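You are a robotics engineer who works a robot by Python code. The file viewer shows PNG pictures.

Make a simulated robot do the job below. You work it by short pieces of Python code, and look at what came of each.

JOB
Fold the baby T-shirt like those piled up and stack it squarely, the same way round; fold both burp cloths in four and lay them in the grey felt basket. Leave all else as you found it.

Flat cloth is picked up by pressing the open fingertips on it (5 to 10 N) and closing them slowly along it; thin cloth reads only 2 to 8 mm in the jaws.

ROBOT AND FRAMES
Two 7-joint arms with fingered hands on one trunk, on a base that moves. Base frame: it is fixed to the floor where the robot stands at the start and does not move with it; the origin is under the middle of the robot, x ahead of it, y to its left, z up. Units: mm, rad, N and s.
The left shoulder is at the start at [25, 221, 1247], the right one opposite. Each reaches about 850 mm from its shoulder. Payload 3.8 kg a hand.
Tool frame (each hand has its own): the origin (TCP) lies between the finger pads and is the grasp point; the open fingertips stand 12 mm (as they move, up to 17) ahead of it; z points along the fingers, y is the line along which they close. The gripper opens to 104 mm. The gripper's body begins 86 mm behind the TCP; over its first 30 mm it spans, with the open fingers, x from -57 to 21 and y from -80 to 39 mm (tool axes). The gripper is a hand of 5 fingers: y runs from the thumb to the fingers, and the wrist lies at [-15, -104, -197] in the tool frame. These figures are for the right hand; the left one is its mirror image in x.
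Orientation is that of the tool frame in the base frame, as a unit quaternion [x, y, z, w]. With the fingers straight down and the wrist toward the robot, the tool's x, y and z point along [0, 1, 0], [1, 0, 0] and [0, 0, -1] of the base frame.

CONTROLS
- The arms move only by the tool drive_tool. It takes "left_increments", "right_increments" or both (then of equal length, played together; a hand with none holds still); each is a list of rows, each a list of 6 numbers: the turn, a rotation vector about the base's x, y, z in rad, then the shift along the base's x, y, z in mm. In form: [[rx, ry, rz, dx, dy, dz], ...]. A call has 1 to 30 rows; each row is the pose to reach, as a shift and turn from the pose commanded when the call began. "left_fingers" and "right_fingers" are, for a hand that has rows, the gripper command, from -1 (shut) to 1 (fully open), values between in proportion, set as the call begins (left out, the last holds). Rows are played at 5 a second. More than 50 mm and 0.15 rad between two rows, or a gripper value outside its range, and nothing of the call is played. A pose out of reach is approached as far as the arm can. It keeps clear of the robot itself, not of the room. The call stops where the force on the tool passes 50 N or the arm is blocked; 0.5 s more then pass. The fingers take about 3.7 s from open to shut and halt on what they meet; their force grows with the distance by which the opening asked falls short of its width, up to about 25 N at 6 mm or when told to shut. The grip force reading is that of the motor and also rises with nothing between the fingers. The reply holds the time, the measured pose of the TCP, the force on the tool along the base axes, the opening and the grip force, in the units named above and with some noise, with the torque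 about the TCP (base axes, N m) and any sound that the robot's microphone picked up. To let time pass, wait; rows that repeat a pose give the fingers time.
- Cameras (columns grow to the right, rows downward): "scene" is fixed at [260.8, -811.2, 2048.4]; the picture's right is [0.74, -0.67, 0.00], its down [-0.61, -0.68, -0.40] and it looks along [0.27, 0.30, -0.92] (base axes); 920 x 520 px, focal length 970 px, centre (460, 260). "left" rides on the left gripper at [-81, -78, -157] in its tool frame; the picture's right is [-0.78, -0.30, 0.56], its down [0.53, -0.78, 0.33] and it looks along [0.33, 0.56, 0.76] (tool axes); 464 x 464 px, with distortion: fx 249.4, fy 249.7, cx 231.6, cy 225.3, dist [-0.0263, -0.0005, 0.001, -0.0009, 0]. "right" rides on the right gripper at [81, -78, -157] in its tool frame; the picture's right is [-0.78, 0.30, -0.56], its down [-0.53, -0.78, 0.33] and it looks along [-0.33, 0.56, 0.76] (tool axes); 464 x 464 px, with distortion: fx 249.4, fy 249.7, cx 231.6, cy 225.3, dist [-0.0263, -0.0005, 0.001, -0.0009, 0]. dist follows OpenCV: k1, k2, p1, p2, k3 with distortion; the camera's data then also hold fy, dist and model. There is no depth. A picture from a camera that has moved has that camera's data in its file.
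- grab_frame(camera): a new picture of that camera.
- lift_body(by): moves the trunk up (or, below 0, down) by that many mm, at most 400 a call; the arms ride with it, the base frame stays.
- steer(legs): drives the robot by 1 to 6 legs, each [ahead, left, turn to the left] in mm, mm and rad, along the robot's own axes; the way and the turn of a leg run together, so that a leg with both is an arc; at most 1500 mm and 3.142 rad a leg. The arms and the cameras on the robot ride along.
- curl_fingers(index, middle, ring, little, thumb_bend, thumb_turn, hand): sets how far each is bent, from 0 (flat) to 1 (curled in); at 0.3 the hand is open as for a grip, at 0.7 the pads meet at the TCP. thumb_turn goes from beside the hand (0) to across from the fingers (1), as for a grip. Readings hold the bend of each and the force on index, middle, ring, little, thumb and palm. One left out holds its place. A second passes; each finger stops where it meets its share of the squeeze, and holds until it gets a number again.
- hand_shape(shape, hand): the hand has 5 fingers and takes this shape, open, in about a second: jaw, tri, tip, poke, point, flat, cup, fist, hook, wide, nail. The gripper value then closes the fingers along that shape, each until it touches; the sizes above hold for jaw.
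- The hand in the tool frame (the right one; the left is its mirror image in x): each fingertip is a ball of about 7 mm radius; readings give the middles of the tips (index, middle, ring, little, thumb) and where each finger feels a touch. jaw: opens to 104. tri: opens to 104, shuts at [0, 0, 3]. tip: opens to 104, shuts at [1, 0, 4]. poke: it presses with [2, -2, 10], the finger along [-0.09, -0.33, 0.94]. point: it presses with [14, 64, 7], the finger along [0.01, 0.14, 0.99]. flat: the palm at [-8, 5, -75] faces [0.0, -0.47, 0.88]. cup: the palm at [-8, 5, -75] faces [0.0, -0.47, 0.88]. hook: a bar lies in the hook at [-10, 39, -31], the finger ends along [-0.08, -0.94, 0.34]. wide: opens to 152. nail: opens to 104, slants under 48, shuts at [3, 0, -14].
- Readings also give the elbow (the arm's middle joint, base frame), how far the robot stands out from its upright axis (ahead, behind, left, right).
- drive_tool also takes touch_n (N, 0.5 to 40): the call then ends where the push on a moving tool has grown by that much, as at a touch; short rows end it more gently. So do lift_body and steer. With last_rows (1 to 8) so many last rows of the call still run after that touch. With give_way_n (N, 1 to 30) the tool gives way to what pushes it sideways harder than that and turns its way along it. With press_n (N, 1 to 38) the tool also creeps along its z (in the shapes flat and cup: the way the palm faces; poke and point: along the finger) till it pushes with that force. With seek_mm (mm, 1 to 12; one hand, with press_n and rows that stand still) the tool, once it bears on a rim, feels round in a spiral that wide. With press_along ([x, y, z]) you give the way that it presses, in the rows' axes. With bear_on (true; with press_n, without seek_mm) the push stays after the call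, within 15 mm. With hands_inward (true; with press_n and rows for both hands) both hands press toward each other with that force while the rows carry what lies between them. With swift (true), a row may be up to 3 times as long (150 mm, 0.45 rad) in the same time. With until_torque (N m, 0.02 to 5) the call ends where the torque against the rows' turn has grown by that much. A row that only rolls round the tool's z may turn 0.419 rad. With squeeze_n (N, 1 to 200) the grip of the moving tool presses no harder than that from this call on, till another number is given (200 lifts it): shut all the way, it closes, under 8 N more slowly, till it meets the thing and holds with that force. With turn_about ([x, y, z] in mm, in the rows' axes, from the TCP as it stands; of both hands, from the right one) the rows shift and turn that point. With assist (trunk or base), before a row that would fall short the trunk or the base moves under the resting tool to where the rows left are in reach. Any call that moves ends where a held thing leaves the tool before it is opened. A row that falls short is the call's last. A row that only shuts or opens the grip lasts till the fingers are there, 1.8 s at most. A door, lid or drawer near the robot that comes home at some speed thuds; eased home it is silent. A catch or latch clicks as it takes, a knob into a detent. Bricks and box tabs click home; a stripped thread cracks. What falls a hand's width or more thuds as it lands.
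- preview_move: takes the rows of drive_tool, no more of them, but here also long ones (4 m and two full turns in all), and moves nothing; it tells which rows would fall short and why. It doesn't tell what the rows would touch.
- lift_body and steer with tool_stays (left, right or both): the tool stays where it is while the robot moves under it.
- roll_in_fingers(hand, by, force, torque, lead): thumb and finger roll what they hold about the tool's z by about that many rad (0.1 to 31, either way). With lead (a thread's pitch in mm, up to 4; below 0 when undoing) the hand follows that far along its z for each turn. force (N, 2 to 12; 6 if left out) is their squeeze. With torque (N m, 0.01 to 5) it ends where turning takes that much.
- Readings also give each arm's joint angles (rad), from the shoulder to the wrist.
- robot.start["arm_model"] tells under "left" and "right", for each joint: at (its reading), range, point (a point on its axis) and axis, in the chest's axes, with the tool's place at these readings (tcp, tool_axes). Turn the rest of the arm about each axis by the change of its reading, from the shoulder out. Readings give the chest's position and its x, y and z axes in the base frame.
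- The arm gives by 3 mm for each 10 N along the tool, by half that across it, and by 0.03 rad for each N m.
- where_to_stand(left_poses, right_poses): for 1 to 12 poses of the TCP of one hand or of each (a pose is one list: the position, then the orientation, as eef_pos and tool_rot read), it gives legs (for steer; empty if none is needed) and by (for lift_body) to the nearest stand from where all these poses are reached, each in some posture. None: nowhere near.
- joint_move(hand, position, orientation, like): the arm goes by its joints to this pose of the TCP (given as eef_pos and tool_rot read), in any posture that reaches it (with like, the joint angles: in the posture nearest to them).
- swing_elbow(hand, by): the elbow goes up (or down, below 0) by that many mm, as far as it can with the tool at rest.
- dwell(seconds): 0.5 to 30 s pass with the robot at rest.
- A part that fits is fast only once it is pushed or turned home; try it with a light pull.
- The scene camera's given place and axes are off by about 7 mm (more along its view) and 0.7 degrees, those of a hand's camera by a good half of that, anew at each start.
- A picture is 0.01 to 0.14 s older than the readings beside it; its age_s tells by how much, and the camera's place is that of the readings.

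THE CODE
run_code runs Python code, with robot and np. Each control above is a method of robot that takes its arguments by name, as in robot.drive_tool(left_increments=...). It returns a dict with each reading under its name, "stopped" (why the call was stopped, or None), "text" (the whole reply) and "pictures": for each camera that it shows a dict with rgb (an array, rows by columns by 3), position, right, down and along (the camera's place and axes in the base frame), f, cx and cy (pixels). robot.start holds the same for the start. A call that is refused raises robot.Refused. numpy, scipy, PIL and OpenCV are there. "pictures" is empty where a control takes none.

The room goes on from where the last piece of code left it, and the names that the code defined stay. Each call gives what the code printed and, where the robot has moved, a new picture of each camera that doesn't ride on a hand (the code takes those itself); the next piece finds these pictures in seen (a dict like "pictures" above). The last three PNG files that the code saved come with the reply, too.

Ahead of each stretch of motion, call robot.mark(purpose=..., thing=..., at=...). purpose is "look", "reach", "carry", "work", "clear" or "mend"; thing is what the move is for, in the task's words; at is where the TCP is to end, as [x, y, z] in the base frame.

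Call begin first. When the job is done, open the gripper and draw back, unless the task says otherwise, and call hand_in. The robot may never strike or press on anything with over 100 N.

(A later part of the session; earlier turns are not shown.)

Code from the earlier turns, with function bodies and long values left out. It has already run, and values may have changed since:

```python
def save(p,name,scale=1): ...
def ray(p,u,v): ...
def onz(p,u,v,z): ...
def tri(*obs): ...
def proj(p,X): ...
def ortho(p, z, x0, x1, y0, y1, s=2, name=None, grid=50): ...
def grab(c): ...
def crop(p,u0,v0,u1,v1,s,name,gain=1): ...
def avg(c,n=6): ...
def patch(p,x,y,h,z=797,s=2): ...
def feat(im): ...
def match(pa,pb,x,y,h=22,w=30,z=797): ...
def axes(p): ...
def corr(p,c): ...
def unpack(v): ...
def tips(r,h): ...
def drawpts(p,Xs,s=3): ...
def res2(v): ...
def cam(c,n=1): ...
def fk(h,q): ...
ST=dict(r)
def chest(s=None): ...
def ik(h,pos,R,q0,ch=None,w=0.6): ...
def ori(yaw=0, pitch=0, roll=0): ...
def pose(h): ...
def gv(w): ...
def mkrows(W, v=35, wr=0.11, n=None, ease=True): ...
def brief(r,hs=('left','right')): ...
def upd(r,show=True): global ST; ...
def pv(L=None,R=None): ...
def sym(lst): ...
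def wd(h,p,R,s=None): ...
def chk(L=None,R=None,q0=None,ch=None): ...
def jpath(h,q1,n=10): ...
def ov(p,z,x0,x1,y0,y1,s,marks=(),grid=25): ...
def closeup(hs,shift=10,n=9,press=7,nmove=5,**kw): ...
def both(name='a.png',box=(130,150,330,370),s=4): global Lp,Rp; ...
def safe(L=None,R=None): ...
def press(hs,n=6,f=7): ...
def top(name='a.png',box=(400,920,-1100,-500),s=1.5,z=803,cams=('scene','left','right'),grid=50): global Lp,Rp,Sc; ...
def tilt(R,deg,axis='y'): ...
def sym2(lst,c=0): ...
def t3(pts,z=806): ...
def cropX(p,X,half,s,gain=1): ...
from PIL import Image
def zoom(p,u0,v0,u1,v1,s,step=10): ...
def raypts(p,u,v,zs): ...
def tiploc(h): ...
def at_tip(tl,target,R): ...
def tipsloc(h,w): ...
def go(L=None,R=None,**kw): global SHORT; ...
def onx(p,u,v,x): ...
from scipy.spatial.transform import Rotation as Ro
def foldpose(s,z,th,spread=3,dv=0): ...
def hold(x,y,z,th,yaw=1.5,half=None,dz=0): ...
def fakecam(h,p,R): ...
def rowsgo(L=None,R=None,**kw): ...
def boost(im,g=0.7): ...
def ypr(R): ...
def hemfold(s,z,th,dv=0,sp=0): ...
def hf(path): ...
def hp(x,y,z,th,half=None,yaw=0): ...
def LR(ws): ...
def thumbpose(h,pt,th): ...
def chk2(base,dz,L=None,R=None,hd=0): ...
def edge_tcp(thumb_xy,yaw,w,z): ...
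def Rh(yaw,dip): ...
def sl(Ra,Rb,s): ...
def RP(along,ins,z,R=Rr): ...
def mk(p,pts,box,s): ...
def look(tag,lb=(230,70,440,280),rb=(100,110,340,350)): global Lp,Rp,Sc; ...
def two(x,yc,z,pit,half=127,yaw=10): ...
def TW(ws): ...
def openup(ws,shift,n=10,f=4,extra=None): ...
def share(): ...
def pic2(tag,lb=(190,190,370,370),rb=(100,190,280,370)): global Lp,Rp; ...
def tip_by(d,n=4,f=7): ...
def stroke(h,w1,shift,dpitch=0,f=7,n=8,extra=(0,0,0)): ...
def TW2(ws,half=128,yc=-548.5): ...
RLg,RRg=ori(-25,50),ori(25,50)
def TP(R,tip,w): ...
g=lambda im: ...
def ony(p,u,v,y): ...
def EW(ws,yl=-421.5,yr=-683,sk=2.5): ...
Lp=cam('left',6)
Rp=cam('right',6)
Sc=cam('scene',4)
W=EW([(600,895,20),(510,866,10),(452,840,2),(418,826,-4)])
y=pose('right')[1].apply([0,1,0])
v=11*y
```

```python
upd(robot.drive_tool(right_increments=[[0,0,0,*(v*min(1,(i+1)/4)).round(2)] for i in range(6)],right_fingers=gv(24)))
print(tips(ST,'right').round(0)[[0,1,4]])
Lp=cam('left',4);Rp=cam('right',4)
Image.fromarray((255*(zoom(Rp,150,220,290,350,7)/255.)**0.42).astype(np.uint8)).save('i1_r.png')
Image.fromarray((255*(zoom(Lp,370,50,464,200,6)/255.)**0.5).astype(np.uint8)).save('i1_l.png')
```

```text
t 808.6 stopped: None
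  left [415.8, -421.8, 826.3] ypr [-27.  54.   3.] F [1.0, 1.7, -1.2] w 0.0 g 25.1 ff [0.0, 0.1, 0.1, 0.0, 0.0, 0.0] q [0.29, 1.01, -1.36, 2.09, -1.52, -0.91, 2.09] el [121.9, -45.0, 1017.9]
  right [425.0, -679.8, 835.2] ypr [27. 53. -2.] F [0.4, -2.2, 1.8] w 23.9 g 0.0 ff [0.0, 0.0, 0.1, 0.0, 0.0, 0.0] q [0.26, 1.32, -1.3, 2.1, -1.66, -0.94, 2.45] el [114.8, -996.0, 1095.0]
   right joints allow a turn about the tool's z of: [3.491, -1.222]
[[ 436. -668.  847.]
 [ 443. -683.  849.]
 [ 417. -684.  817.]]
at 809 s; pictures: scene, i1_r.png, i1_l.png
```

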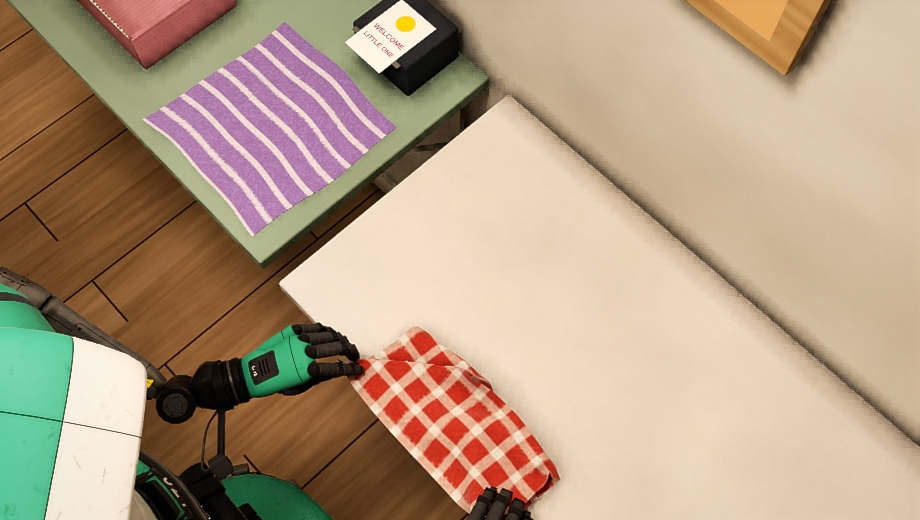

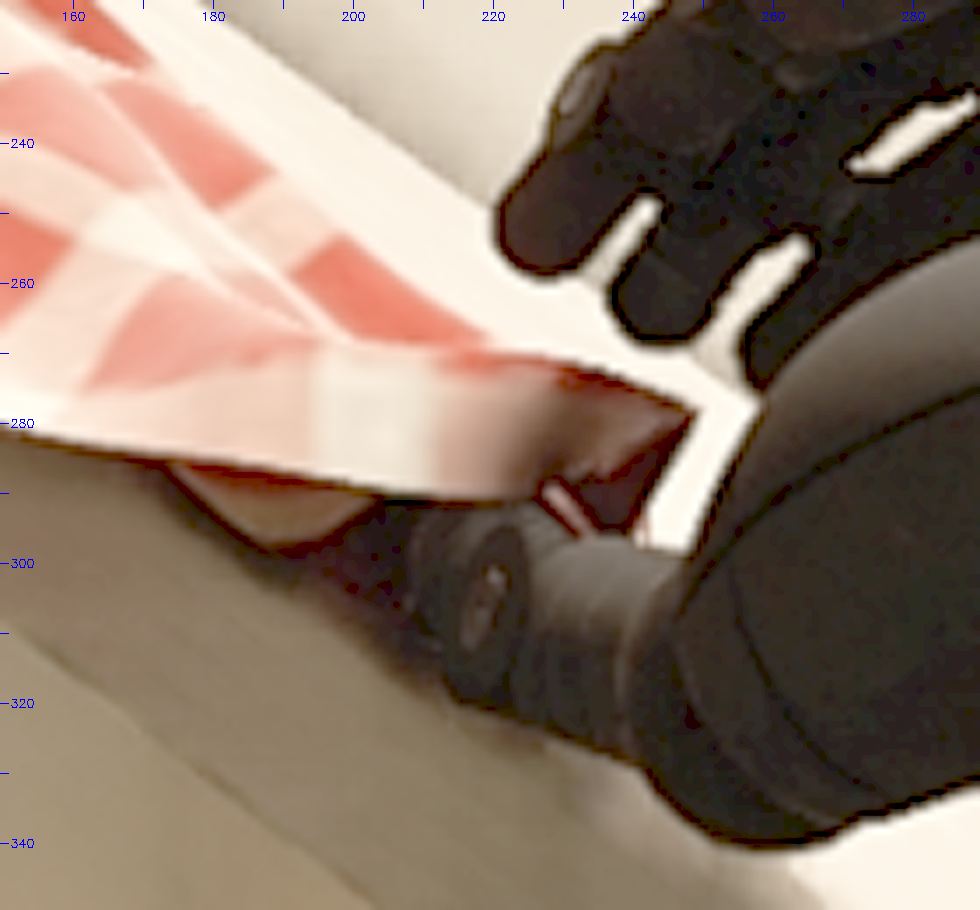

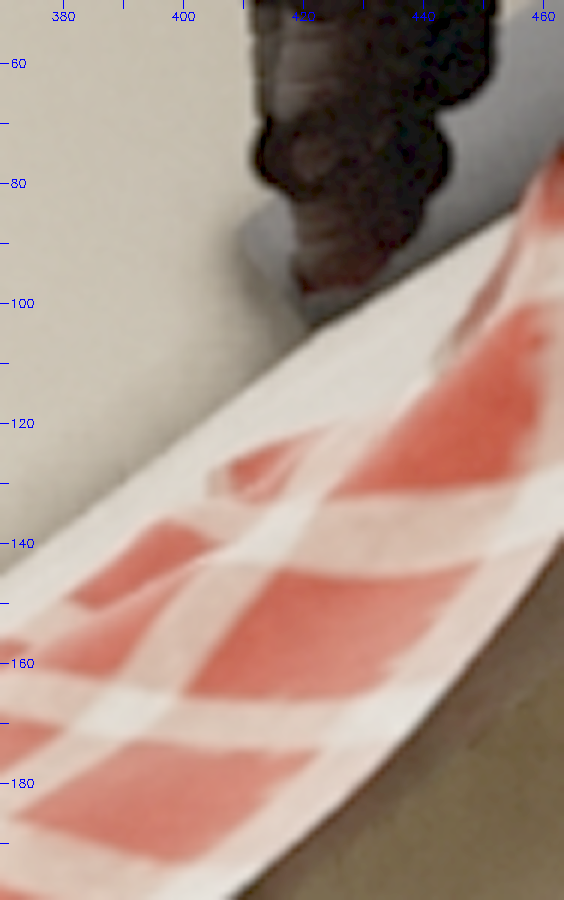

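```python
pl,_=pose('left');pr,_=pose('right')
go(L=[(pl+[3,0,15],None)],R=[(pr+[3,0,15],None)],n=4)
print(tips(ST,'right').round(0)[[0,1,4]])
Rp=cam('right',4)
Image.fromarray((255*(zoom(Rp,150,220,290,350,7)/255.)**0.42).astype(np.uint8)).save('i2_r.png')
```

```text
t 810.4 stopped: None
  left [418.3, -421.4, 841.6] ypr [-27.  54.   3.] F [1.0, 1.6, -1.3] w 0.0 g 24.6 ff [0.0, 0.0, 0.0, 0.1, 0.0, 0.1] q [0.3, 1.04, -1.34, 2.14, -1.48, -0.9, 2.06] el [122.1, -40.9, 1024.1]
  right [428.1, -679.9, 849.5] ypr [27. 53. -2.] F [0.1, -1.8, 2.0] w 23.9 g 0.0 ff [0.0, 0.1, 0.0, 0.0, 0.0, 0.0] q [0.27, 1.35, -1.28, 2.15, -1.63, -0.92, 2.44] el [115.0, -999.1, 1104.2]
   left joints allow a turn about the tool's z of: [4.887, -2.967] | right joints allow a turn about the tool's z of: [3.491, -1.222]
[[ 439. -668.  862.]
 [ 446. -683.  863.]
 [ 420. -684.  831.]]
at 810 s; pictures: scene, i2_r.png
```

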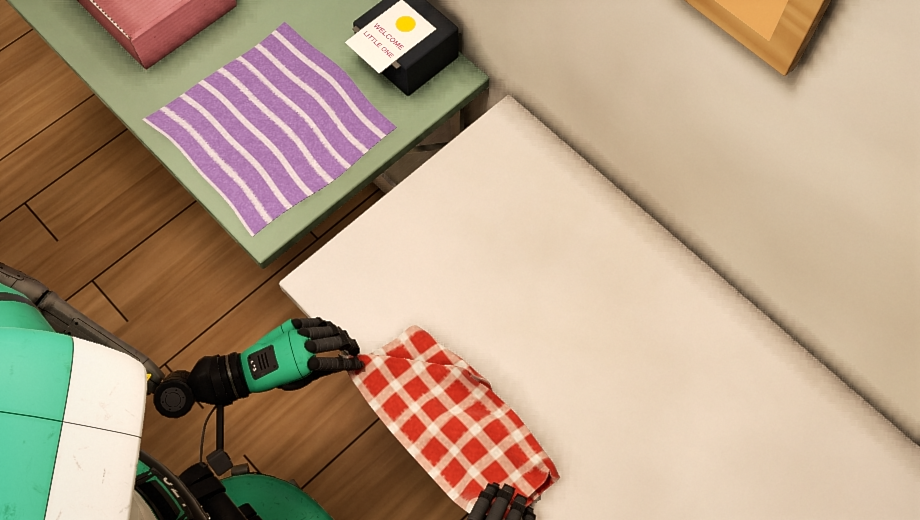

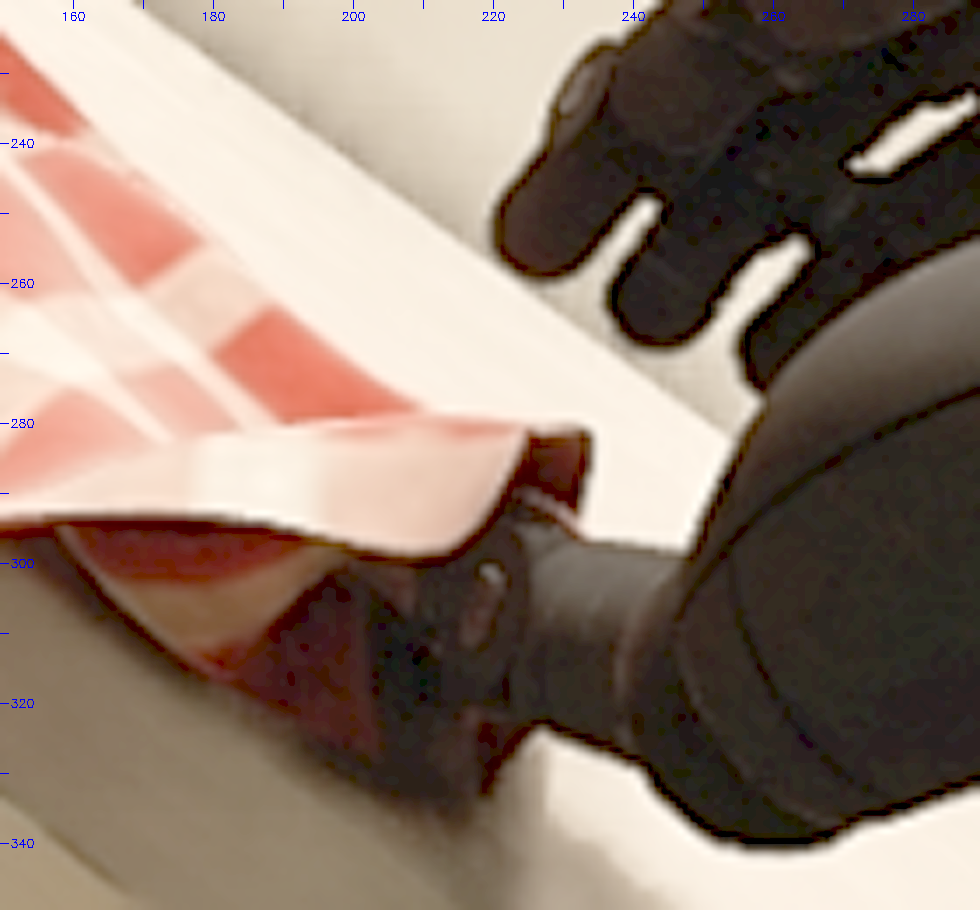

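```python
pr,_=pose('right')
go(R=[(pr+[-2,1,-12],None),(pr+[-3,8,-17],None),(pr+[-2,15,-13],None),(pr+[0,16,-2],None)],n=7)
print(tips(ST,'right').round(0)[[0,1,4]])
Rp=cam('right',4)
Image.fromarray((255*(zoom(Rp,150,220,290,350,7)/255.)**0.42).astype(np.uint8)).save('i3_r.png')
```

```text
t 812.1 stopped: None
  left [418.4, -421.4, 841.7] ypr [-27.  54.   3.] F [1.0, 1.8, -1.4] w 0.0 g 25.7 ff [0.1, 0.0, 0.0, 0.1, 0.0, 0.0] q [0.3, 1.04, -1.34, 2.15, -1.48, -0.9, 2.06] el [122.1, -40.9, 1024.1]
  right [428.8, -663.4, 848.0] ypr [27. 53. -2.] F [0.0, -2.0, 2.0] w 23.9 g 0.1 ff [0.0, 0.0, 0.0, 0.0, 0.1, 0.1] q [0.26, 1.3, -1.28, 2.15, -1.61, -0.91, 2.38] el [116.0, -993.9, 1091.0]
   right joints allow a turn about the tool's z of: [3.491, -1.222]
[[ 440. -651.  860.]
 [ 446. -667.  862.]
 [ 421. -667.  830.]]
at 812 s; pictures: scene, i3_r.png
```

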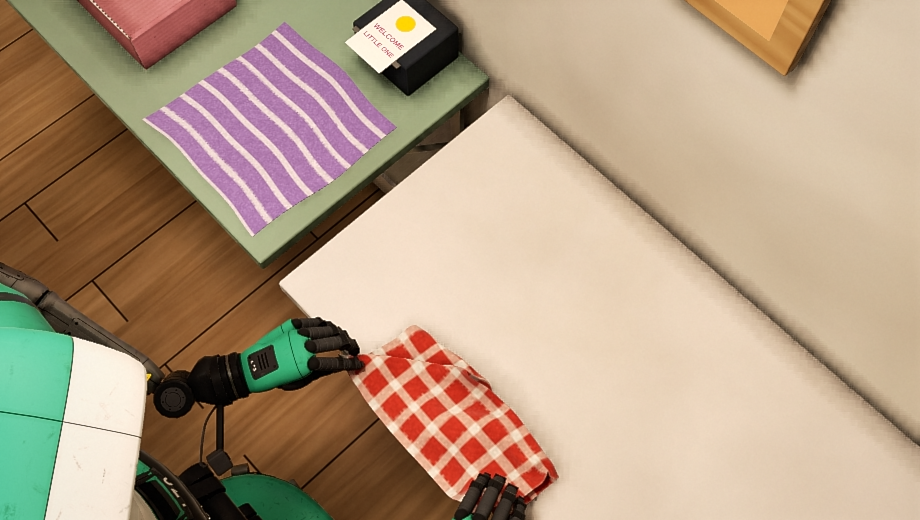

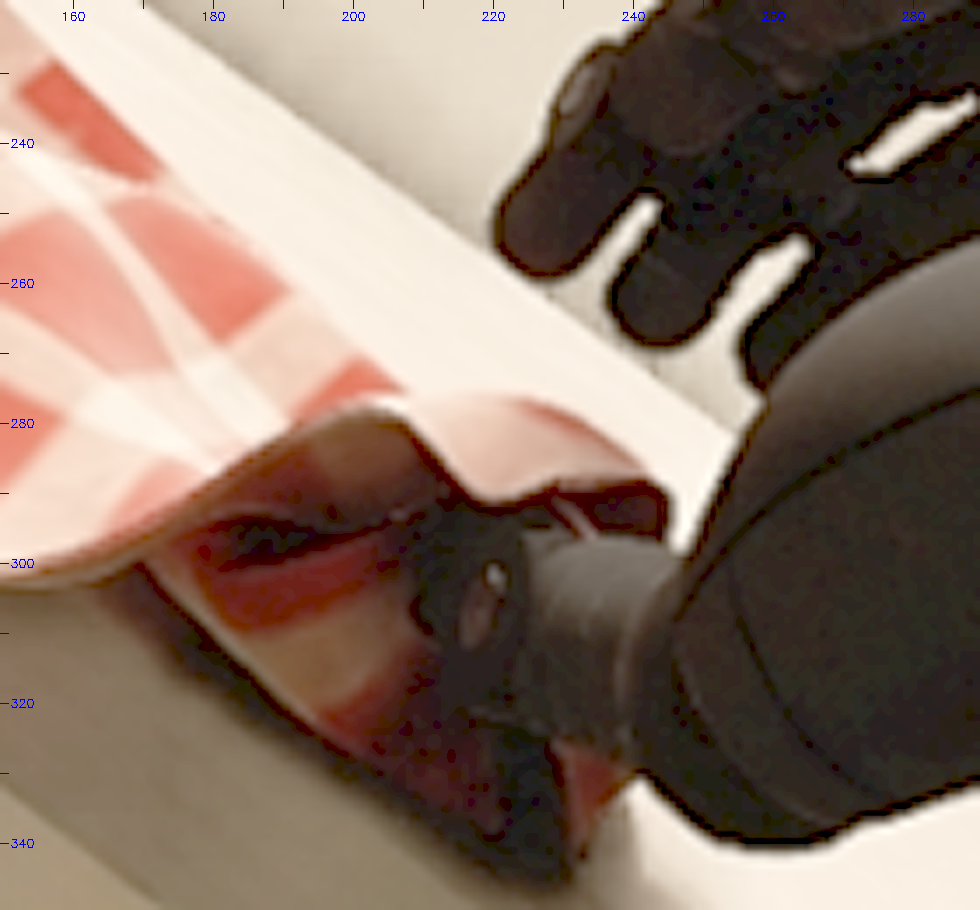

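```python
Rp=cam('right',8);Sc=cam('scene',6);Lp=cam('left',4)
p,R_=pose('right')
pts=[p+R_.apply(v) for v in [(0,-19.5,3),(0,-12.5,3),(0,-12.5,-5),(0,-12.5,-13),(6,19.5,4),(-11,19.5,4)]]
im=mk(Rp,pts,(170,235,270,335),10);Image.fromarray((255*(im/255.)**0.5).astype(np.uint8)).save('i4_r.png')
im=mk(Sc,[tips(ST,'right')[i] for i in (0,1,4)],(425,450,555,520),9);Image.fromarray((255*(im/255.)**0.6).astype(np.uint8)).save('i4_s.png')
Image.fromarray((255*(zoom(Lp,370,50,464,200,6)/255.)**0.5).astype(np.uint8)).save('i4_l.png')
```

```text
at 812 s; pictures: i4_r.png, i4_s.png, i4_l.png
```

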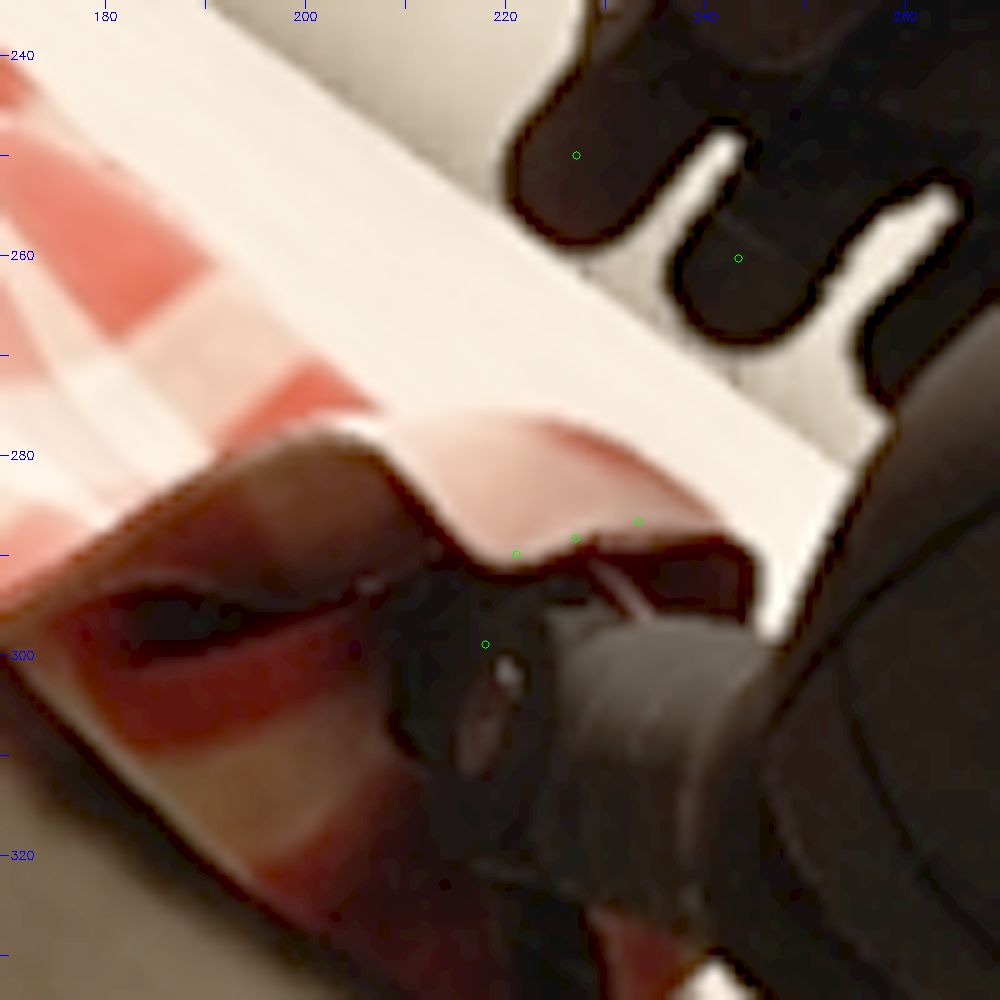

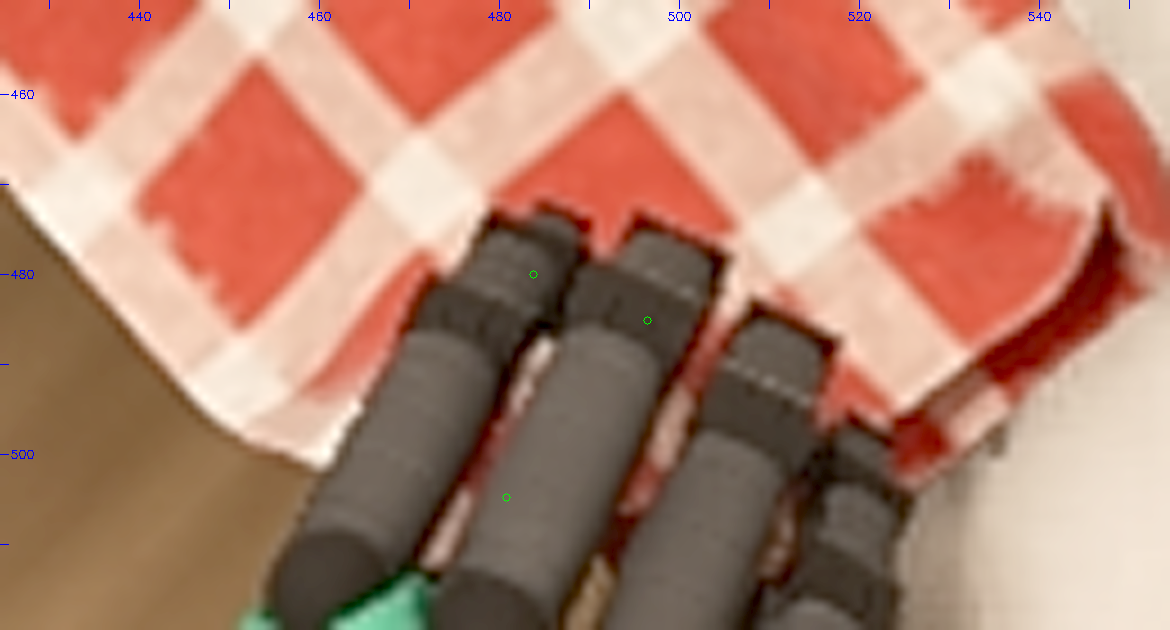

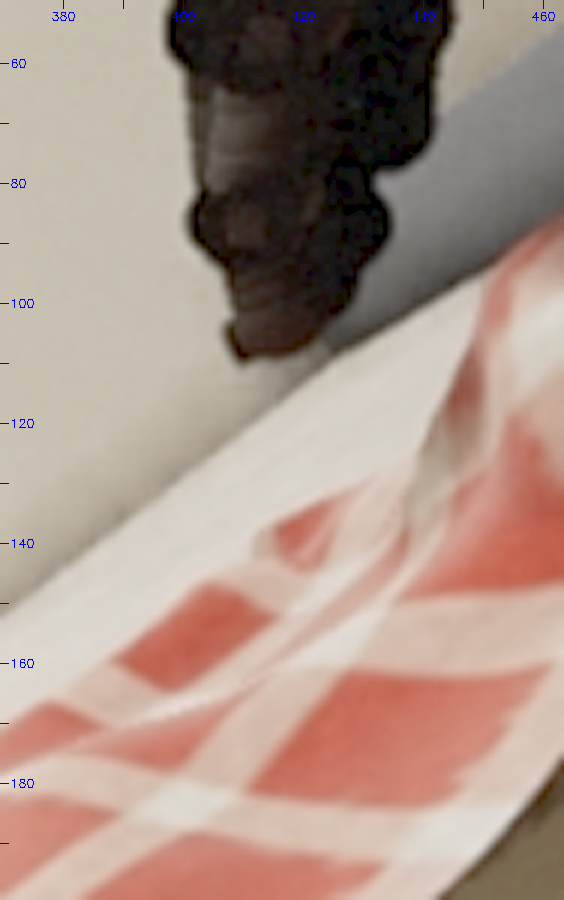

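```python
pic2('j0')
top('j0_top.png',box=(330,700,-780,-330),s=1.3,z=815)
Image.fromarray(np.hstack([Lp['rgb'],Rp['rgb']])).resize((1856,928)).save('j0_raw.png')
print(pose('left'),pose('right'));print(tips(ST,'left').round(1),tips(ST,'right').round(1))
```

```text
(array([ 418.4, -421.4,  841.7]), Rotation.from_matrix(array([[ 0.4187,  0.5302,  0.7373],
                            [ 0.9077, -0.2684, -0.3225],
                            [ 0.0269,  0.8043, -0.5936]]))) (array([ 428.8, -663.4,  848. ]), Rotation.from_matrix(array([[-0.4214,  0.5314,  0.7348],
                            [ 0.9066,  0.2678,  0.3262],
                            [-0.0234,  0.8036, -0.5946]])))
[[ 420.7 -429.7  840.9]
 [ 427.6 -412.1  842.2]
 [ 430.5 -395.7  841.4]
 [ 428.6 -379.3  851.4]
 [ 420.4 -419.3  837.2]] [[ 439.5 -651.5  860.2]
 [ 446.5 -666.6  861.7]
 [ 451.4 -682.7  865.2]
 [ 449.  -699.9  873.2]
 [ 420.5 -667.5  830. ]]
at 812 s; pictures: j0.png, j0_top.png, j0_raw.png
```

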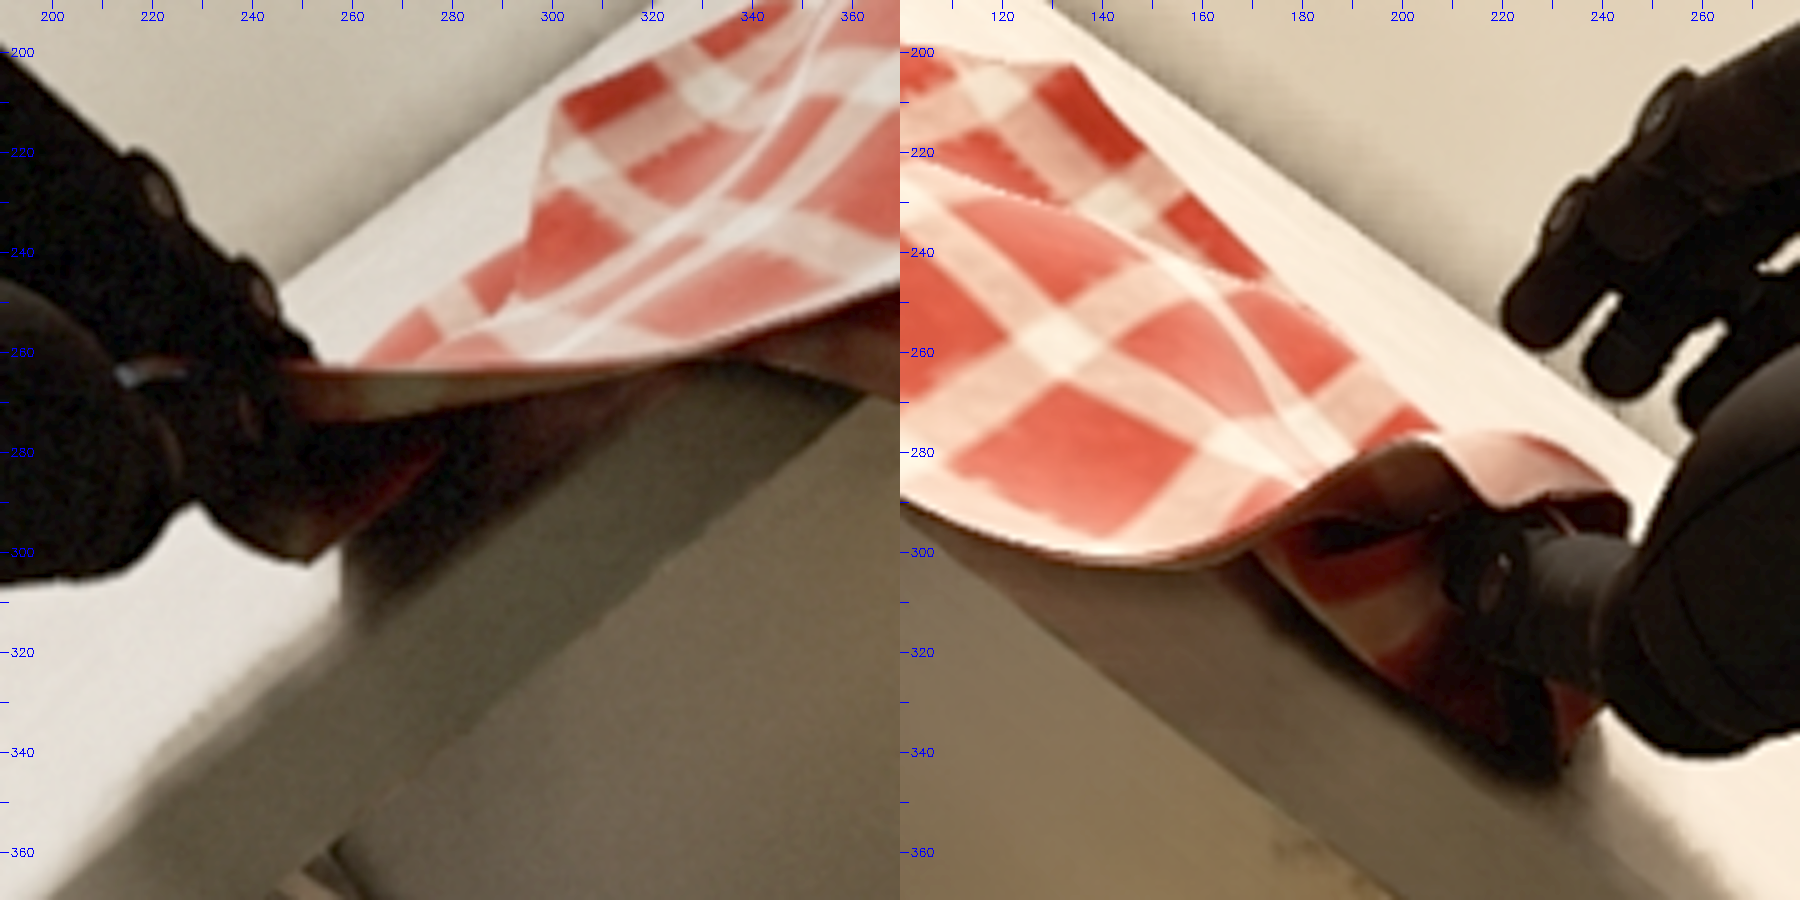

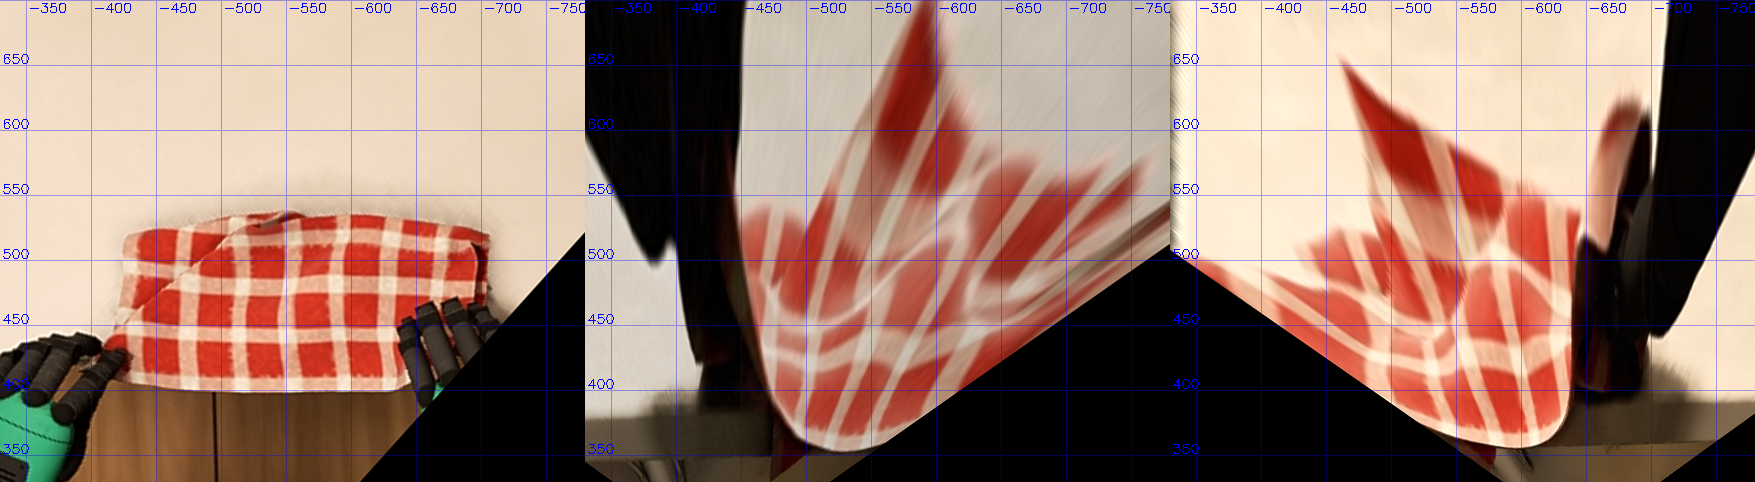

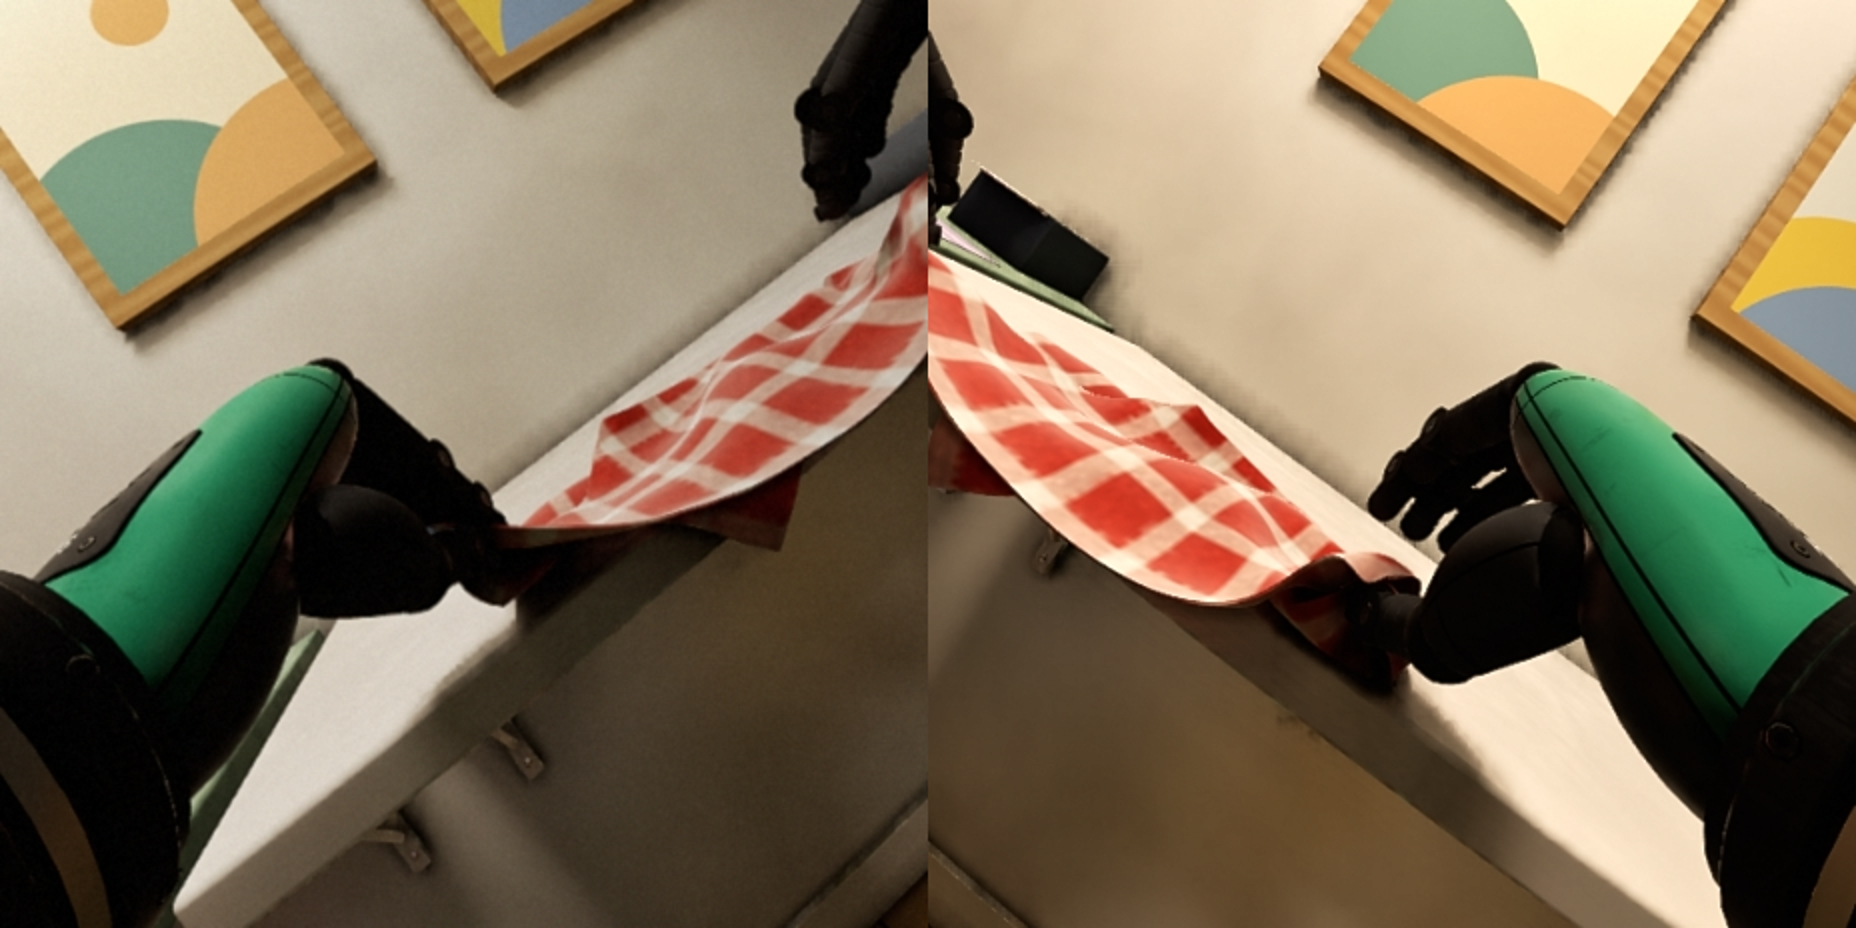

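```python
p,R=pose('right')
robot.mark(purpose='mend',thing='red burp cloth',at=(p+[7,1,0]).round().tolist())
go(R=[(p+[7,1,0],None)],n=3)
pic2('j1')
print(tips(ST,'right').round(1))
```

```text
t 813.1 stopped: None
  left [418.4, -421.5, 841.7] ypr [-27.  54.   3.] F [0.9, 1.6, -1.3] w 0.0 g 25.1 ff [0.1, 0.0, 0.1, 0.0, 0.0, 0.0] q [0.3, 1.04, -1.34, 2.15, -1.48, -0.9, 2.06] el [122.1, -40.9, 1024.1]
  right [436.0, -663.0, 847.8] ypr [27. 53. -2.] F [0.1, -2.1, 2.1] w 23.9 g 0.2 ff [0.0, 0.1, 0.0, 0.0, 0.0, 0.1] q [0.27, 1.29, -1.27, 2.14, -1.6, -0.9, 2.38] el [117.9, -993.0, 1088.9]
   right joints allow a turn about the tool's z of: [3.491, -1.222]
[[ 446.7 -651.1  860. ]
 [ 453.7 -666.2  861.4]
 [ 458.7 -682.2  865. ]
 [ 456.3 -699.5  873. ]
 [ 427.7 -667.1  829.8]]
at 813 s; pictures: scene, j1.png
```

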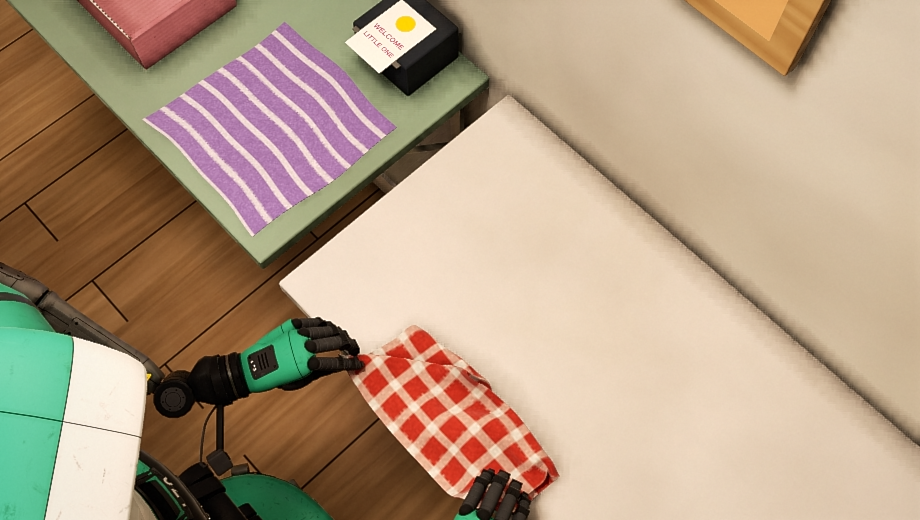

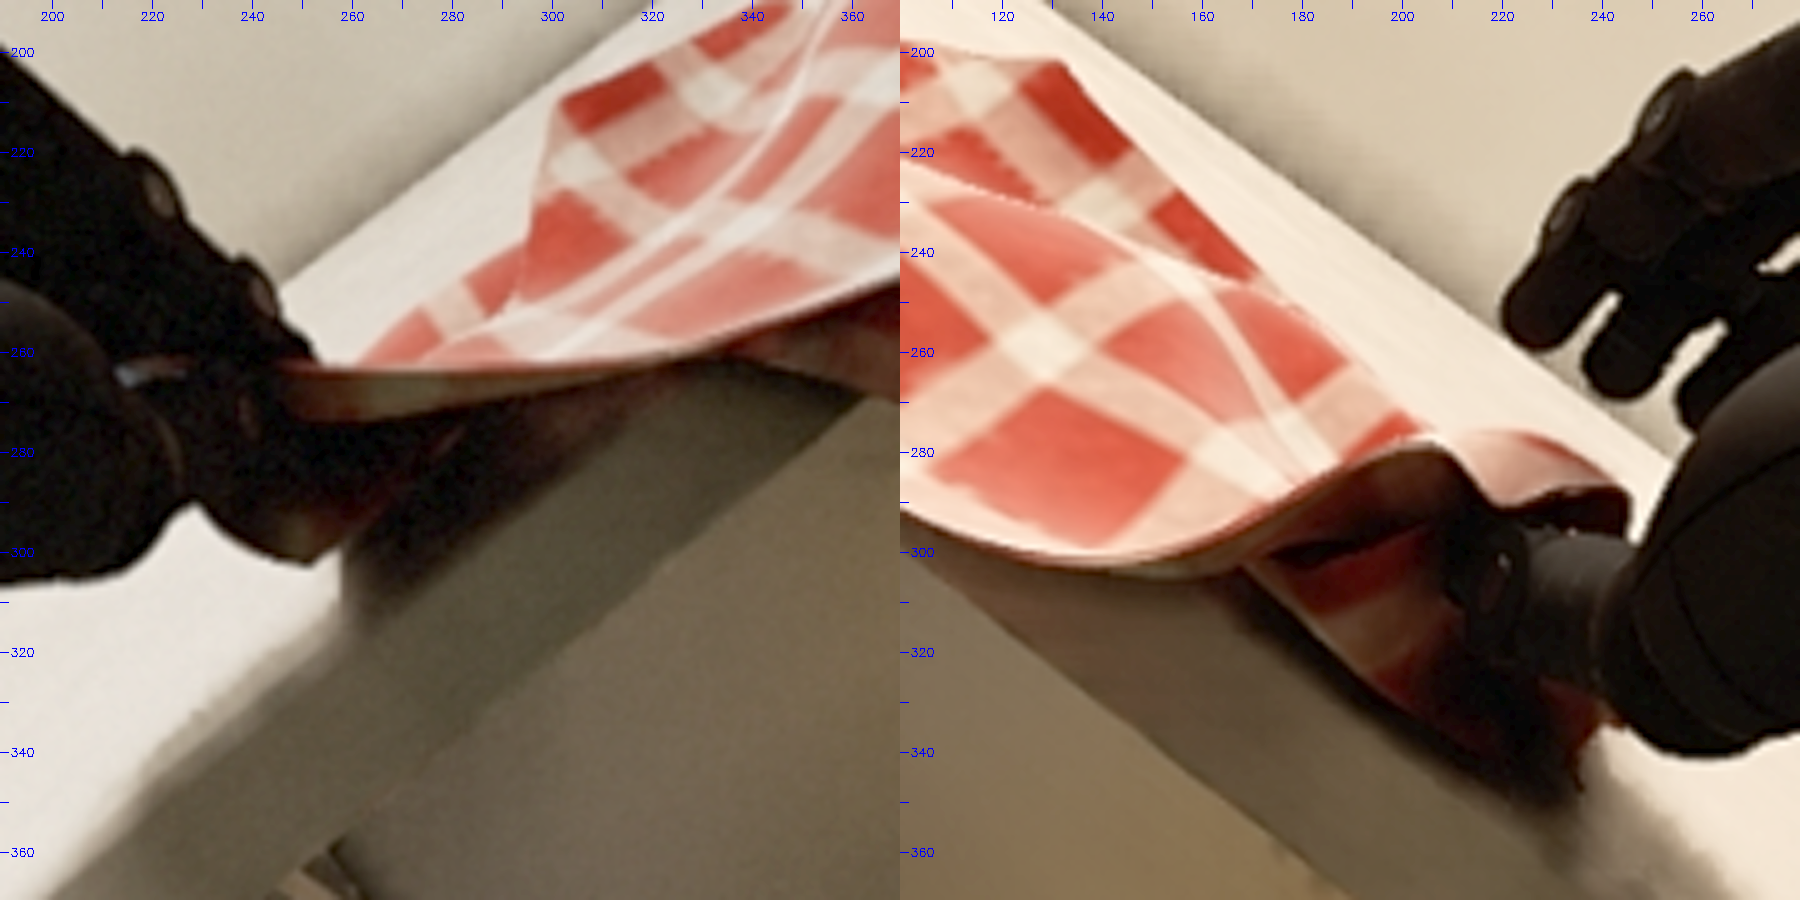

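```python
Rp=cam('right',6);Lp=cam('left',6)
t=tips(ST,'right')
im=mk(Rp,[t[4],t[0],t[1],pose('right')[0]],(160,250,260,350),10)
Image.fromarray((255*(im/255.)**0.45).astype(np.uint8)).save('j2_r.png')
im=mk(Lp,[t[4],t[0],t[1]],(364,60,464,260),5)
Image.fromarray((255*(im/255.)**0.6).astype(np.uint8)).save('j2_l.png')
Sc=cam('scene',4)
Image.fromarray(mk(Sc,[t[4],t[0],t[1]],(420,440,580,520),8)).save('j2_s.png')
print(proj(Lp,t[4]),Rp['position'])
```

```text
(array(461.0561), array(113.9447)) [ 247.05   -661.4041  878.0301]
at 813 s; pictures: j2_r.png, j2_l.png, j2_s.png
```

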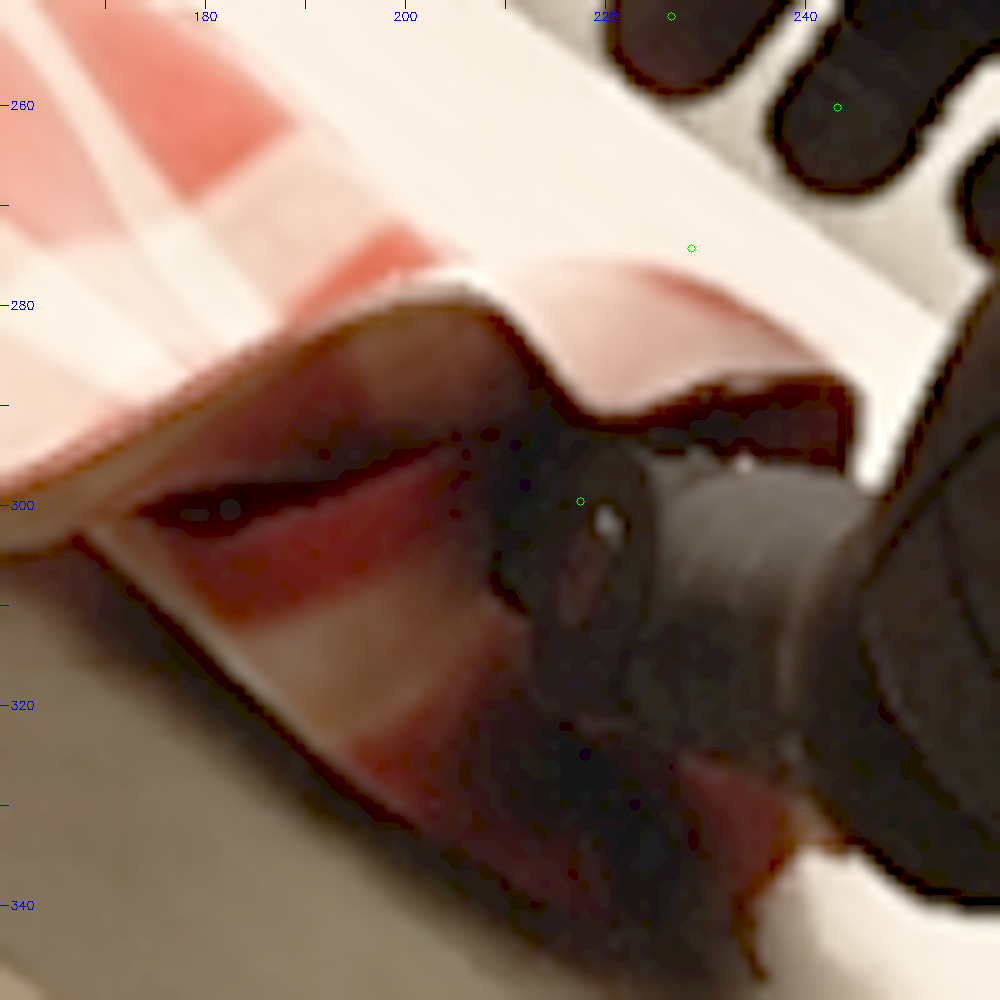

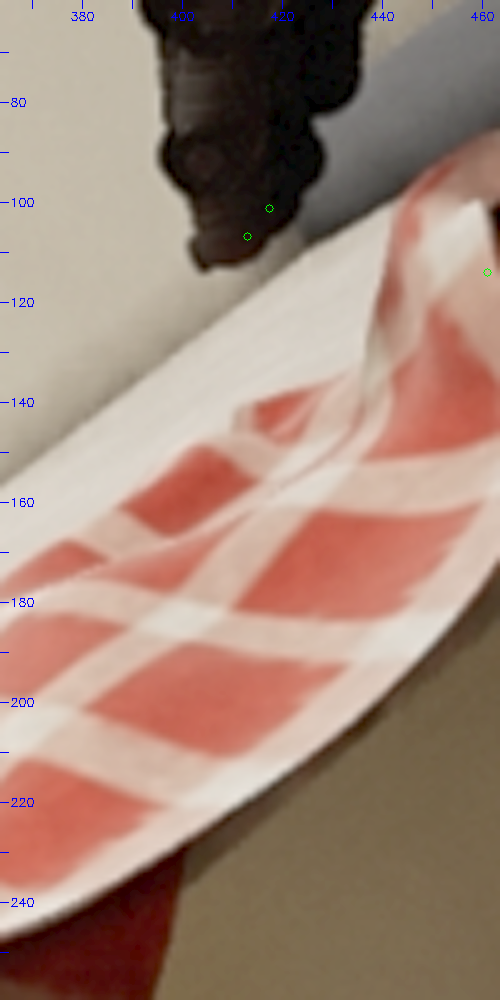

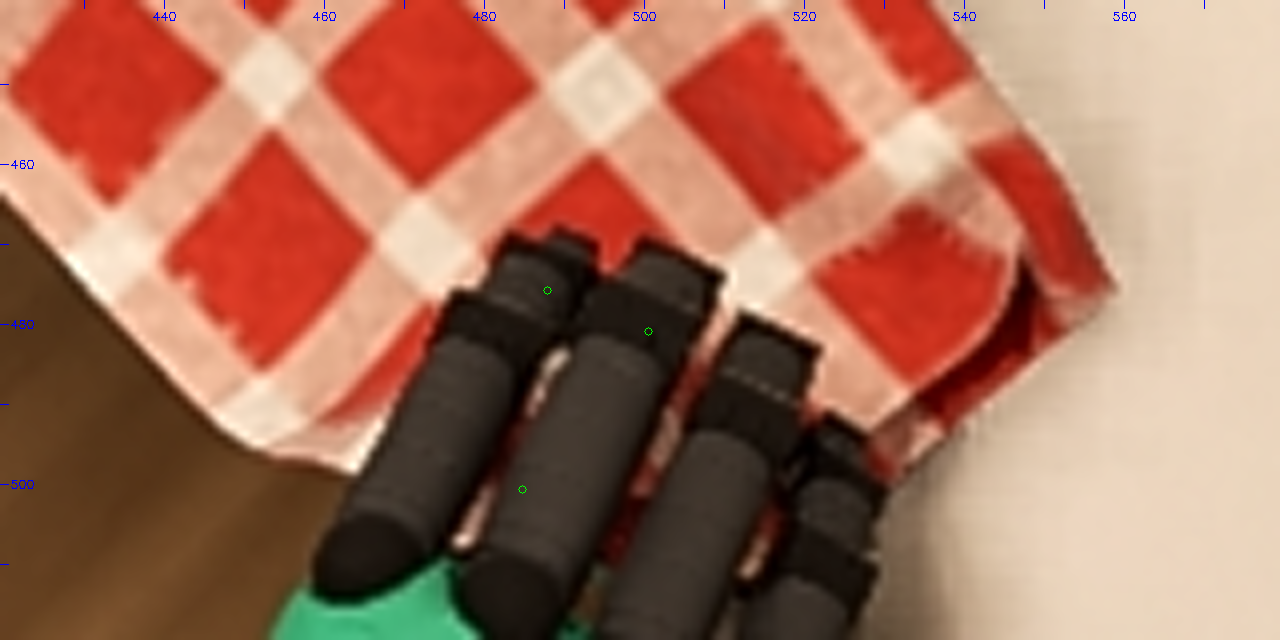

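```python
p,R=pose('right');y=R.apply([0,1,0])
q=p-8*y+[1,0,0]
robot.mark(purpose='mend',thing='red burp cloth',at=q.round().tolist())
go(R=[(q,None)],n=4,hold=4,rw=0,ease=False)
pic2('j3')
print(tips(ST,'right').round(1),tiploc('right').round(1))
```

```text
t 814.9 stopped: None
  left [418.4, -421.5, 841.7] ypr [-27.  54.   3.] F [1.1, 1.7, -1.2] w 0.0 g 25.5 ff [0.0, 0.1, 0.0, 0.1, 0.1, 0.0] q [0.3, 1.04, -1.34, 2.15, -1.48, -0.9, 2.06] el [122.1, -40.9, 1024.1]
  right [431.7, -665.0, 841.8] ypr [27. 53. -2.] F [0.3, -1.8, 2.1] w 0.0 g 25.1 ff [0.1, 0.0, 0.0, 0.0, 0.0, 0.0] q [0.26, 1.29, -1.28, 2.13, -1.62, -0.91, 2.39] el [117.0, -993.0, 1087.1]
   right joints allow a turn about the tool's z of: [3.491, -1.222]
[[ 432.1 -657.8  840.9]
 [ 440.8 -675.3  841.1]
 [ 443.3 -690.4  842.3]
 [ 442.3 -707.1  851.5]
 [ 429.3 -665.6  833.5]] [[  6.4   1.4   3.2]
 [-13.2   1.5   3.7]
 [-27.9  -0.2  -0.1]
 [-42.8   2.1 -11.8]
 [  0.7  -8.1   3. ]]
at 815 s; pictures: scene, j3.png
```

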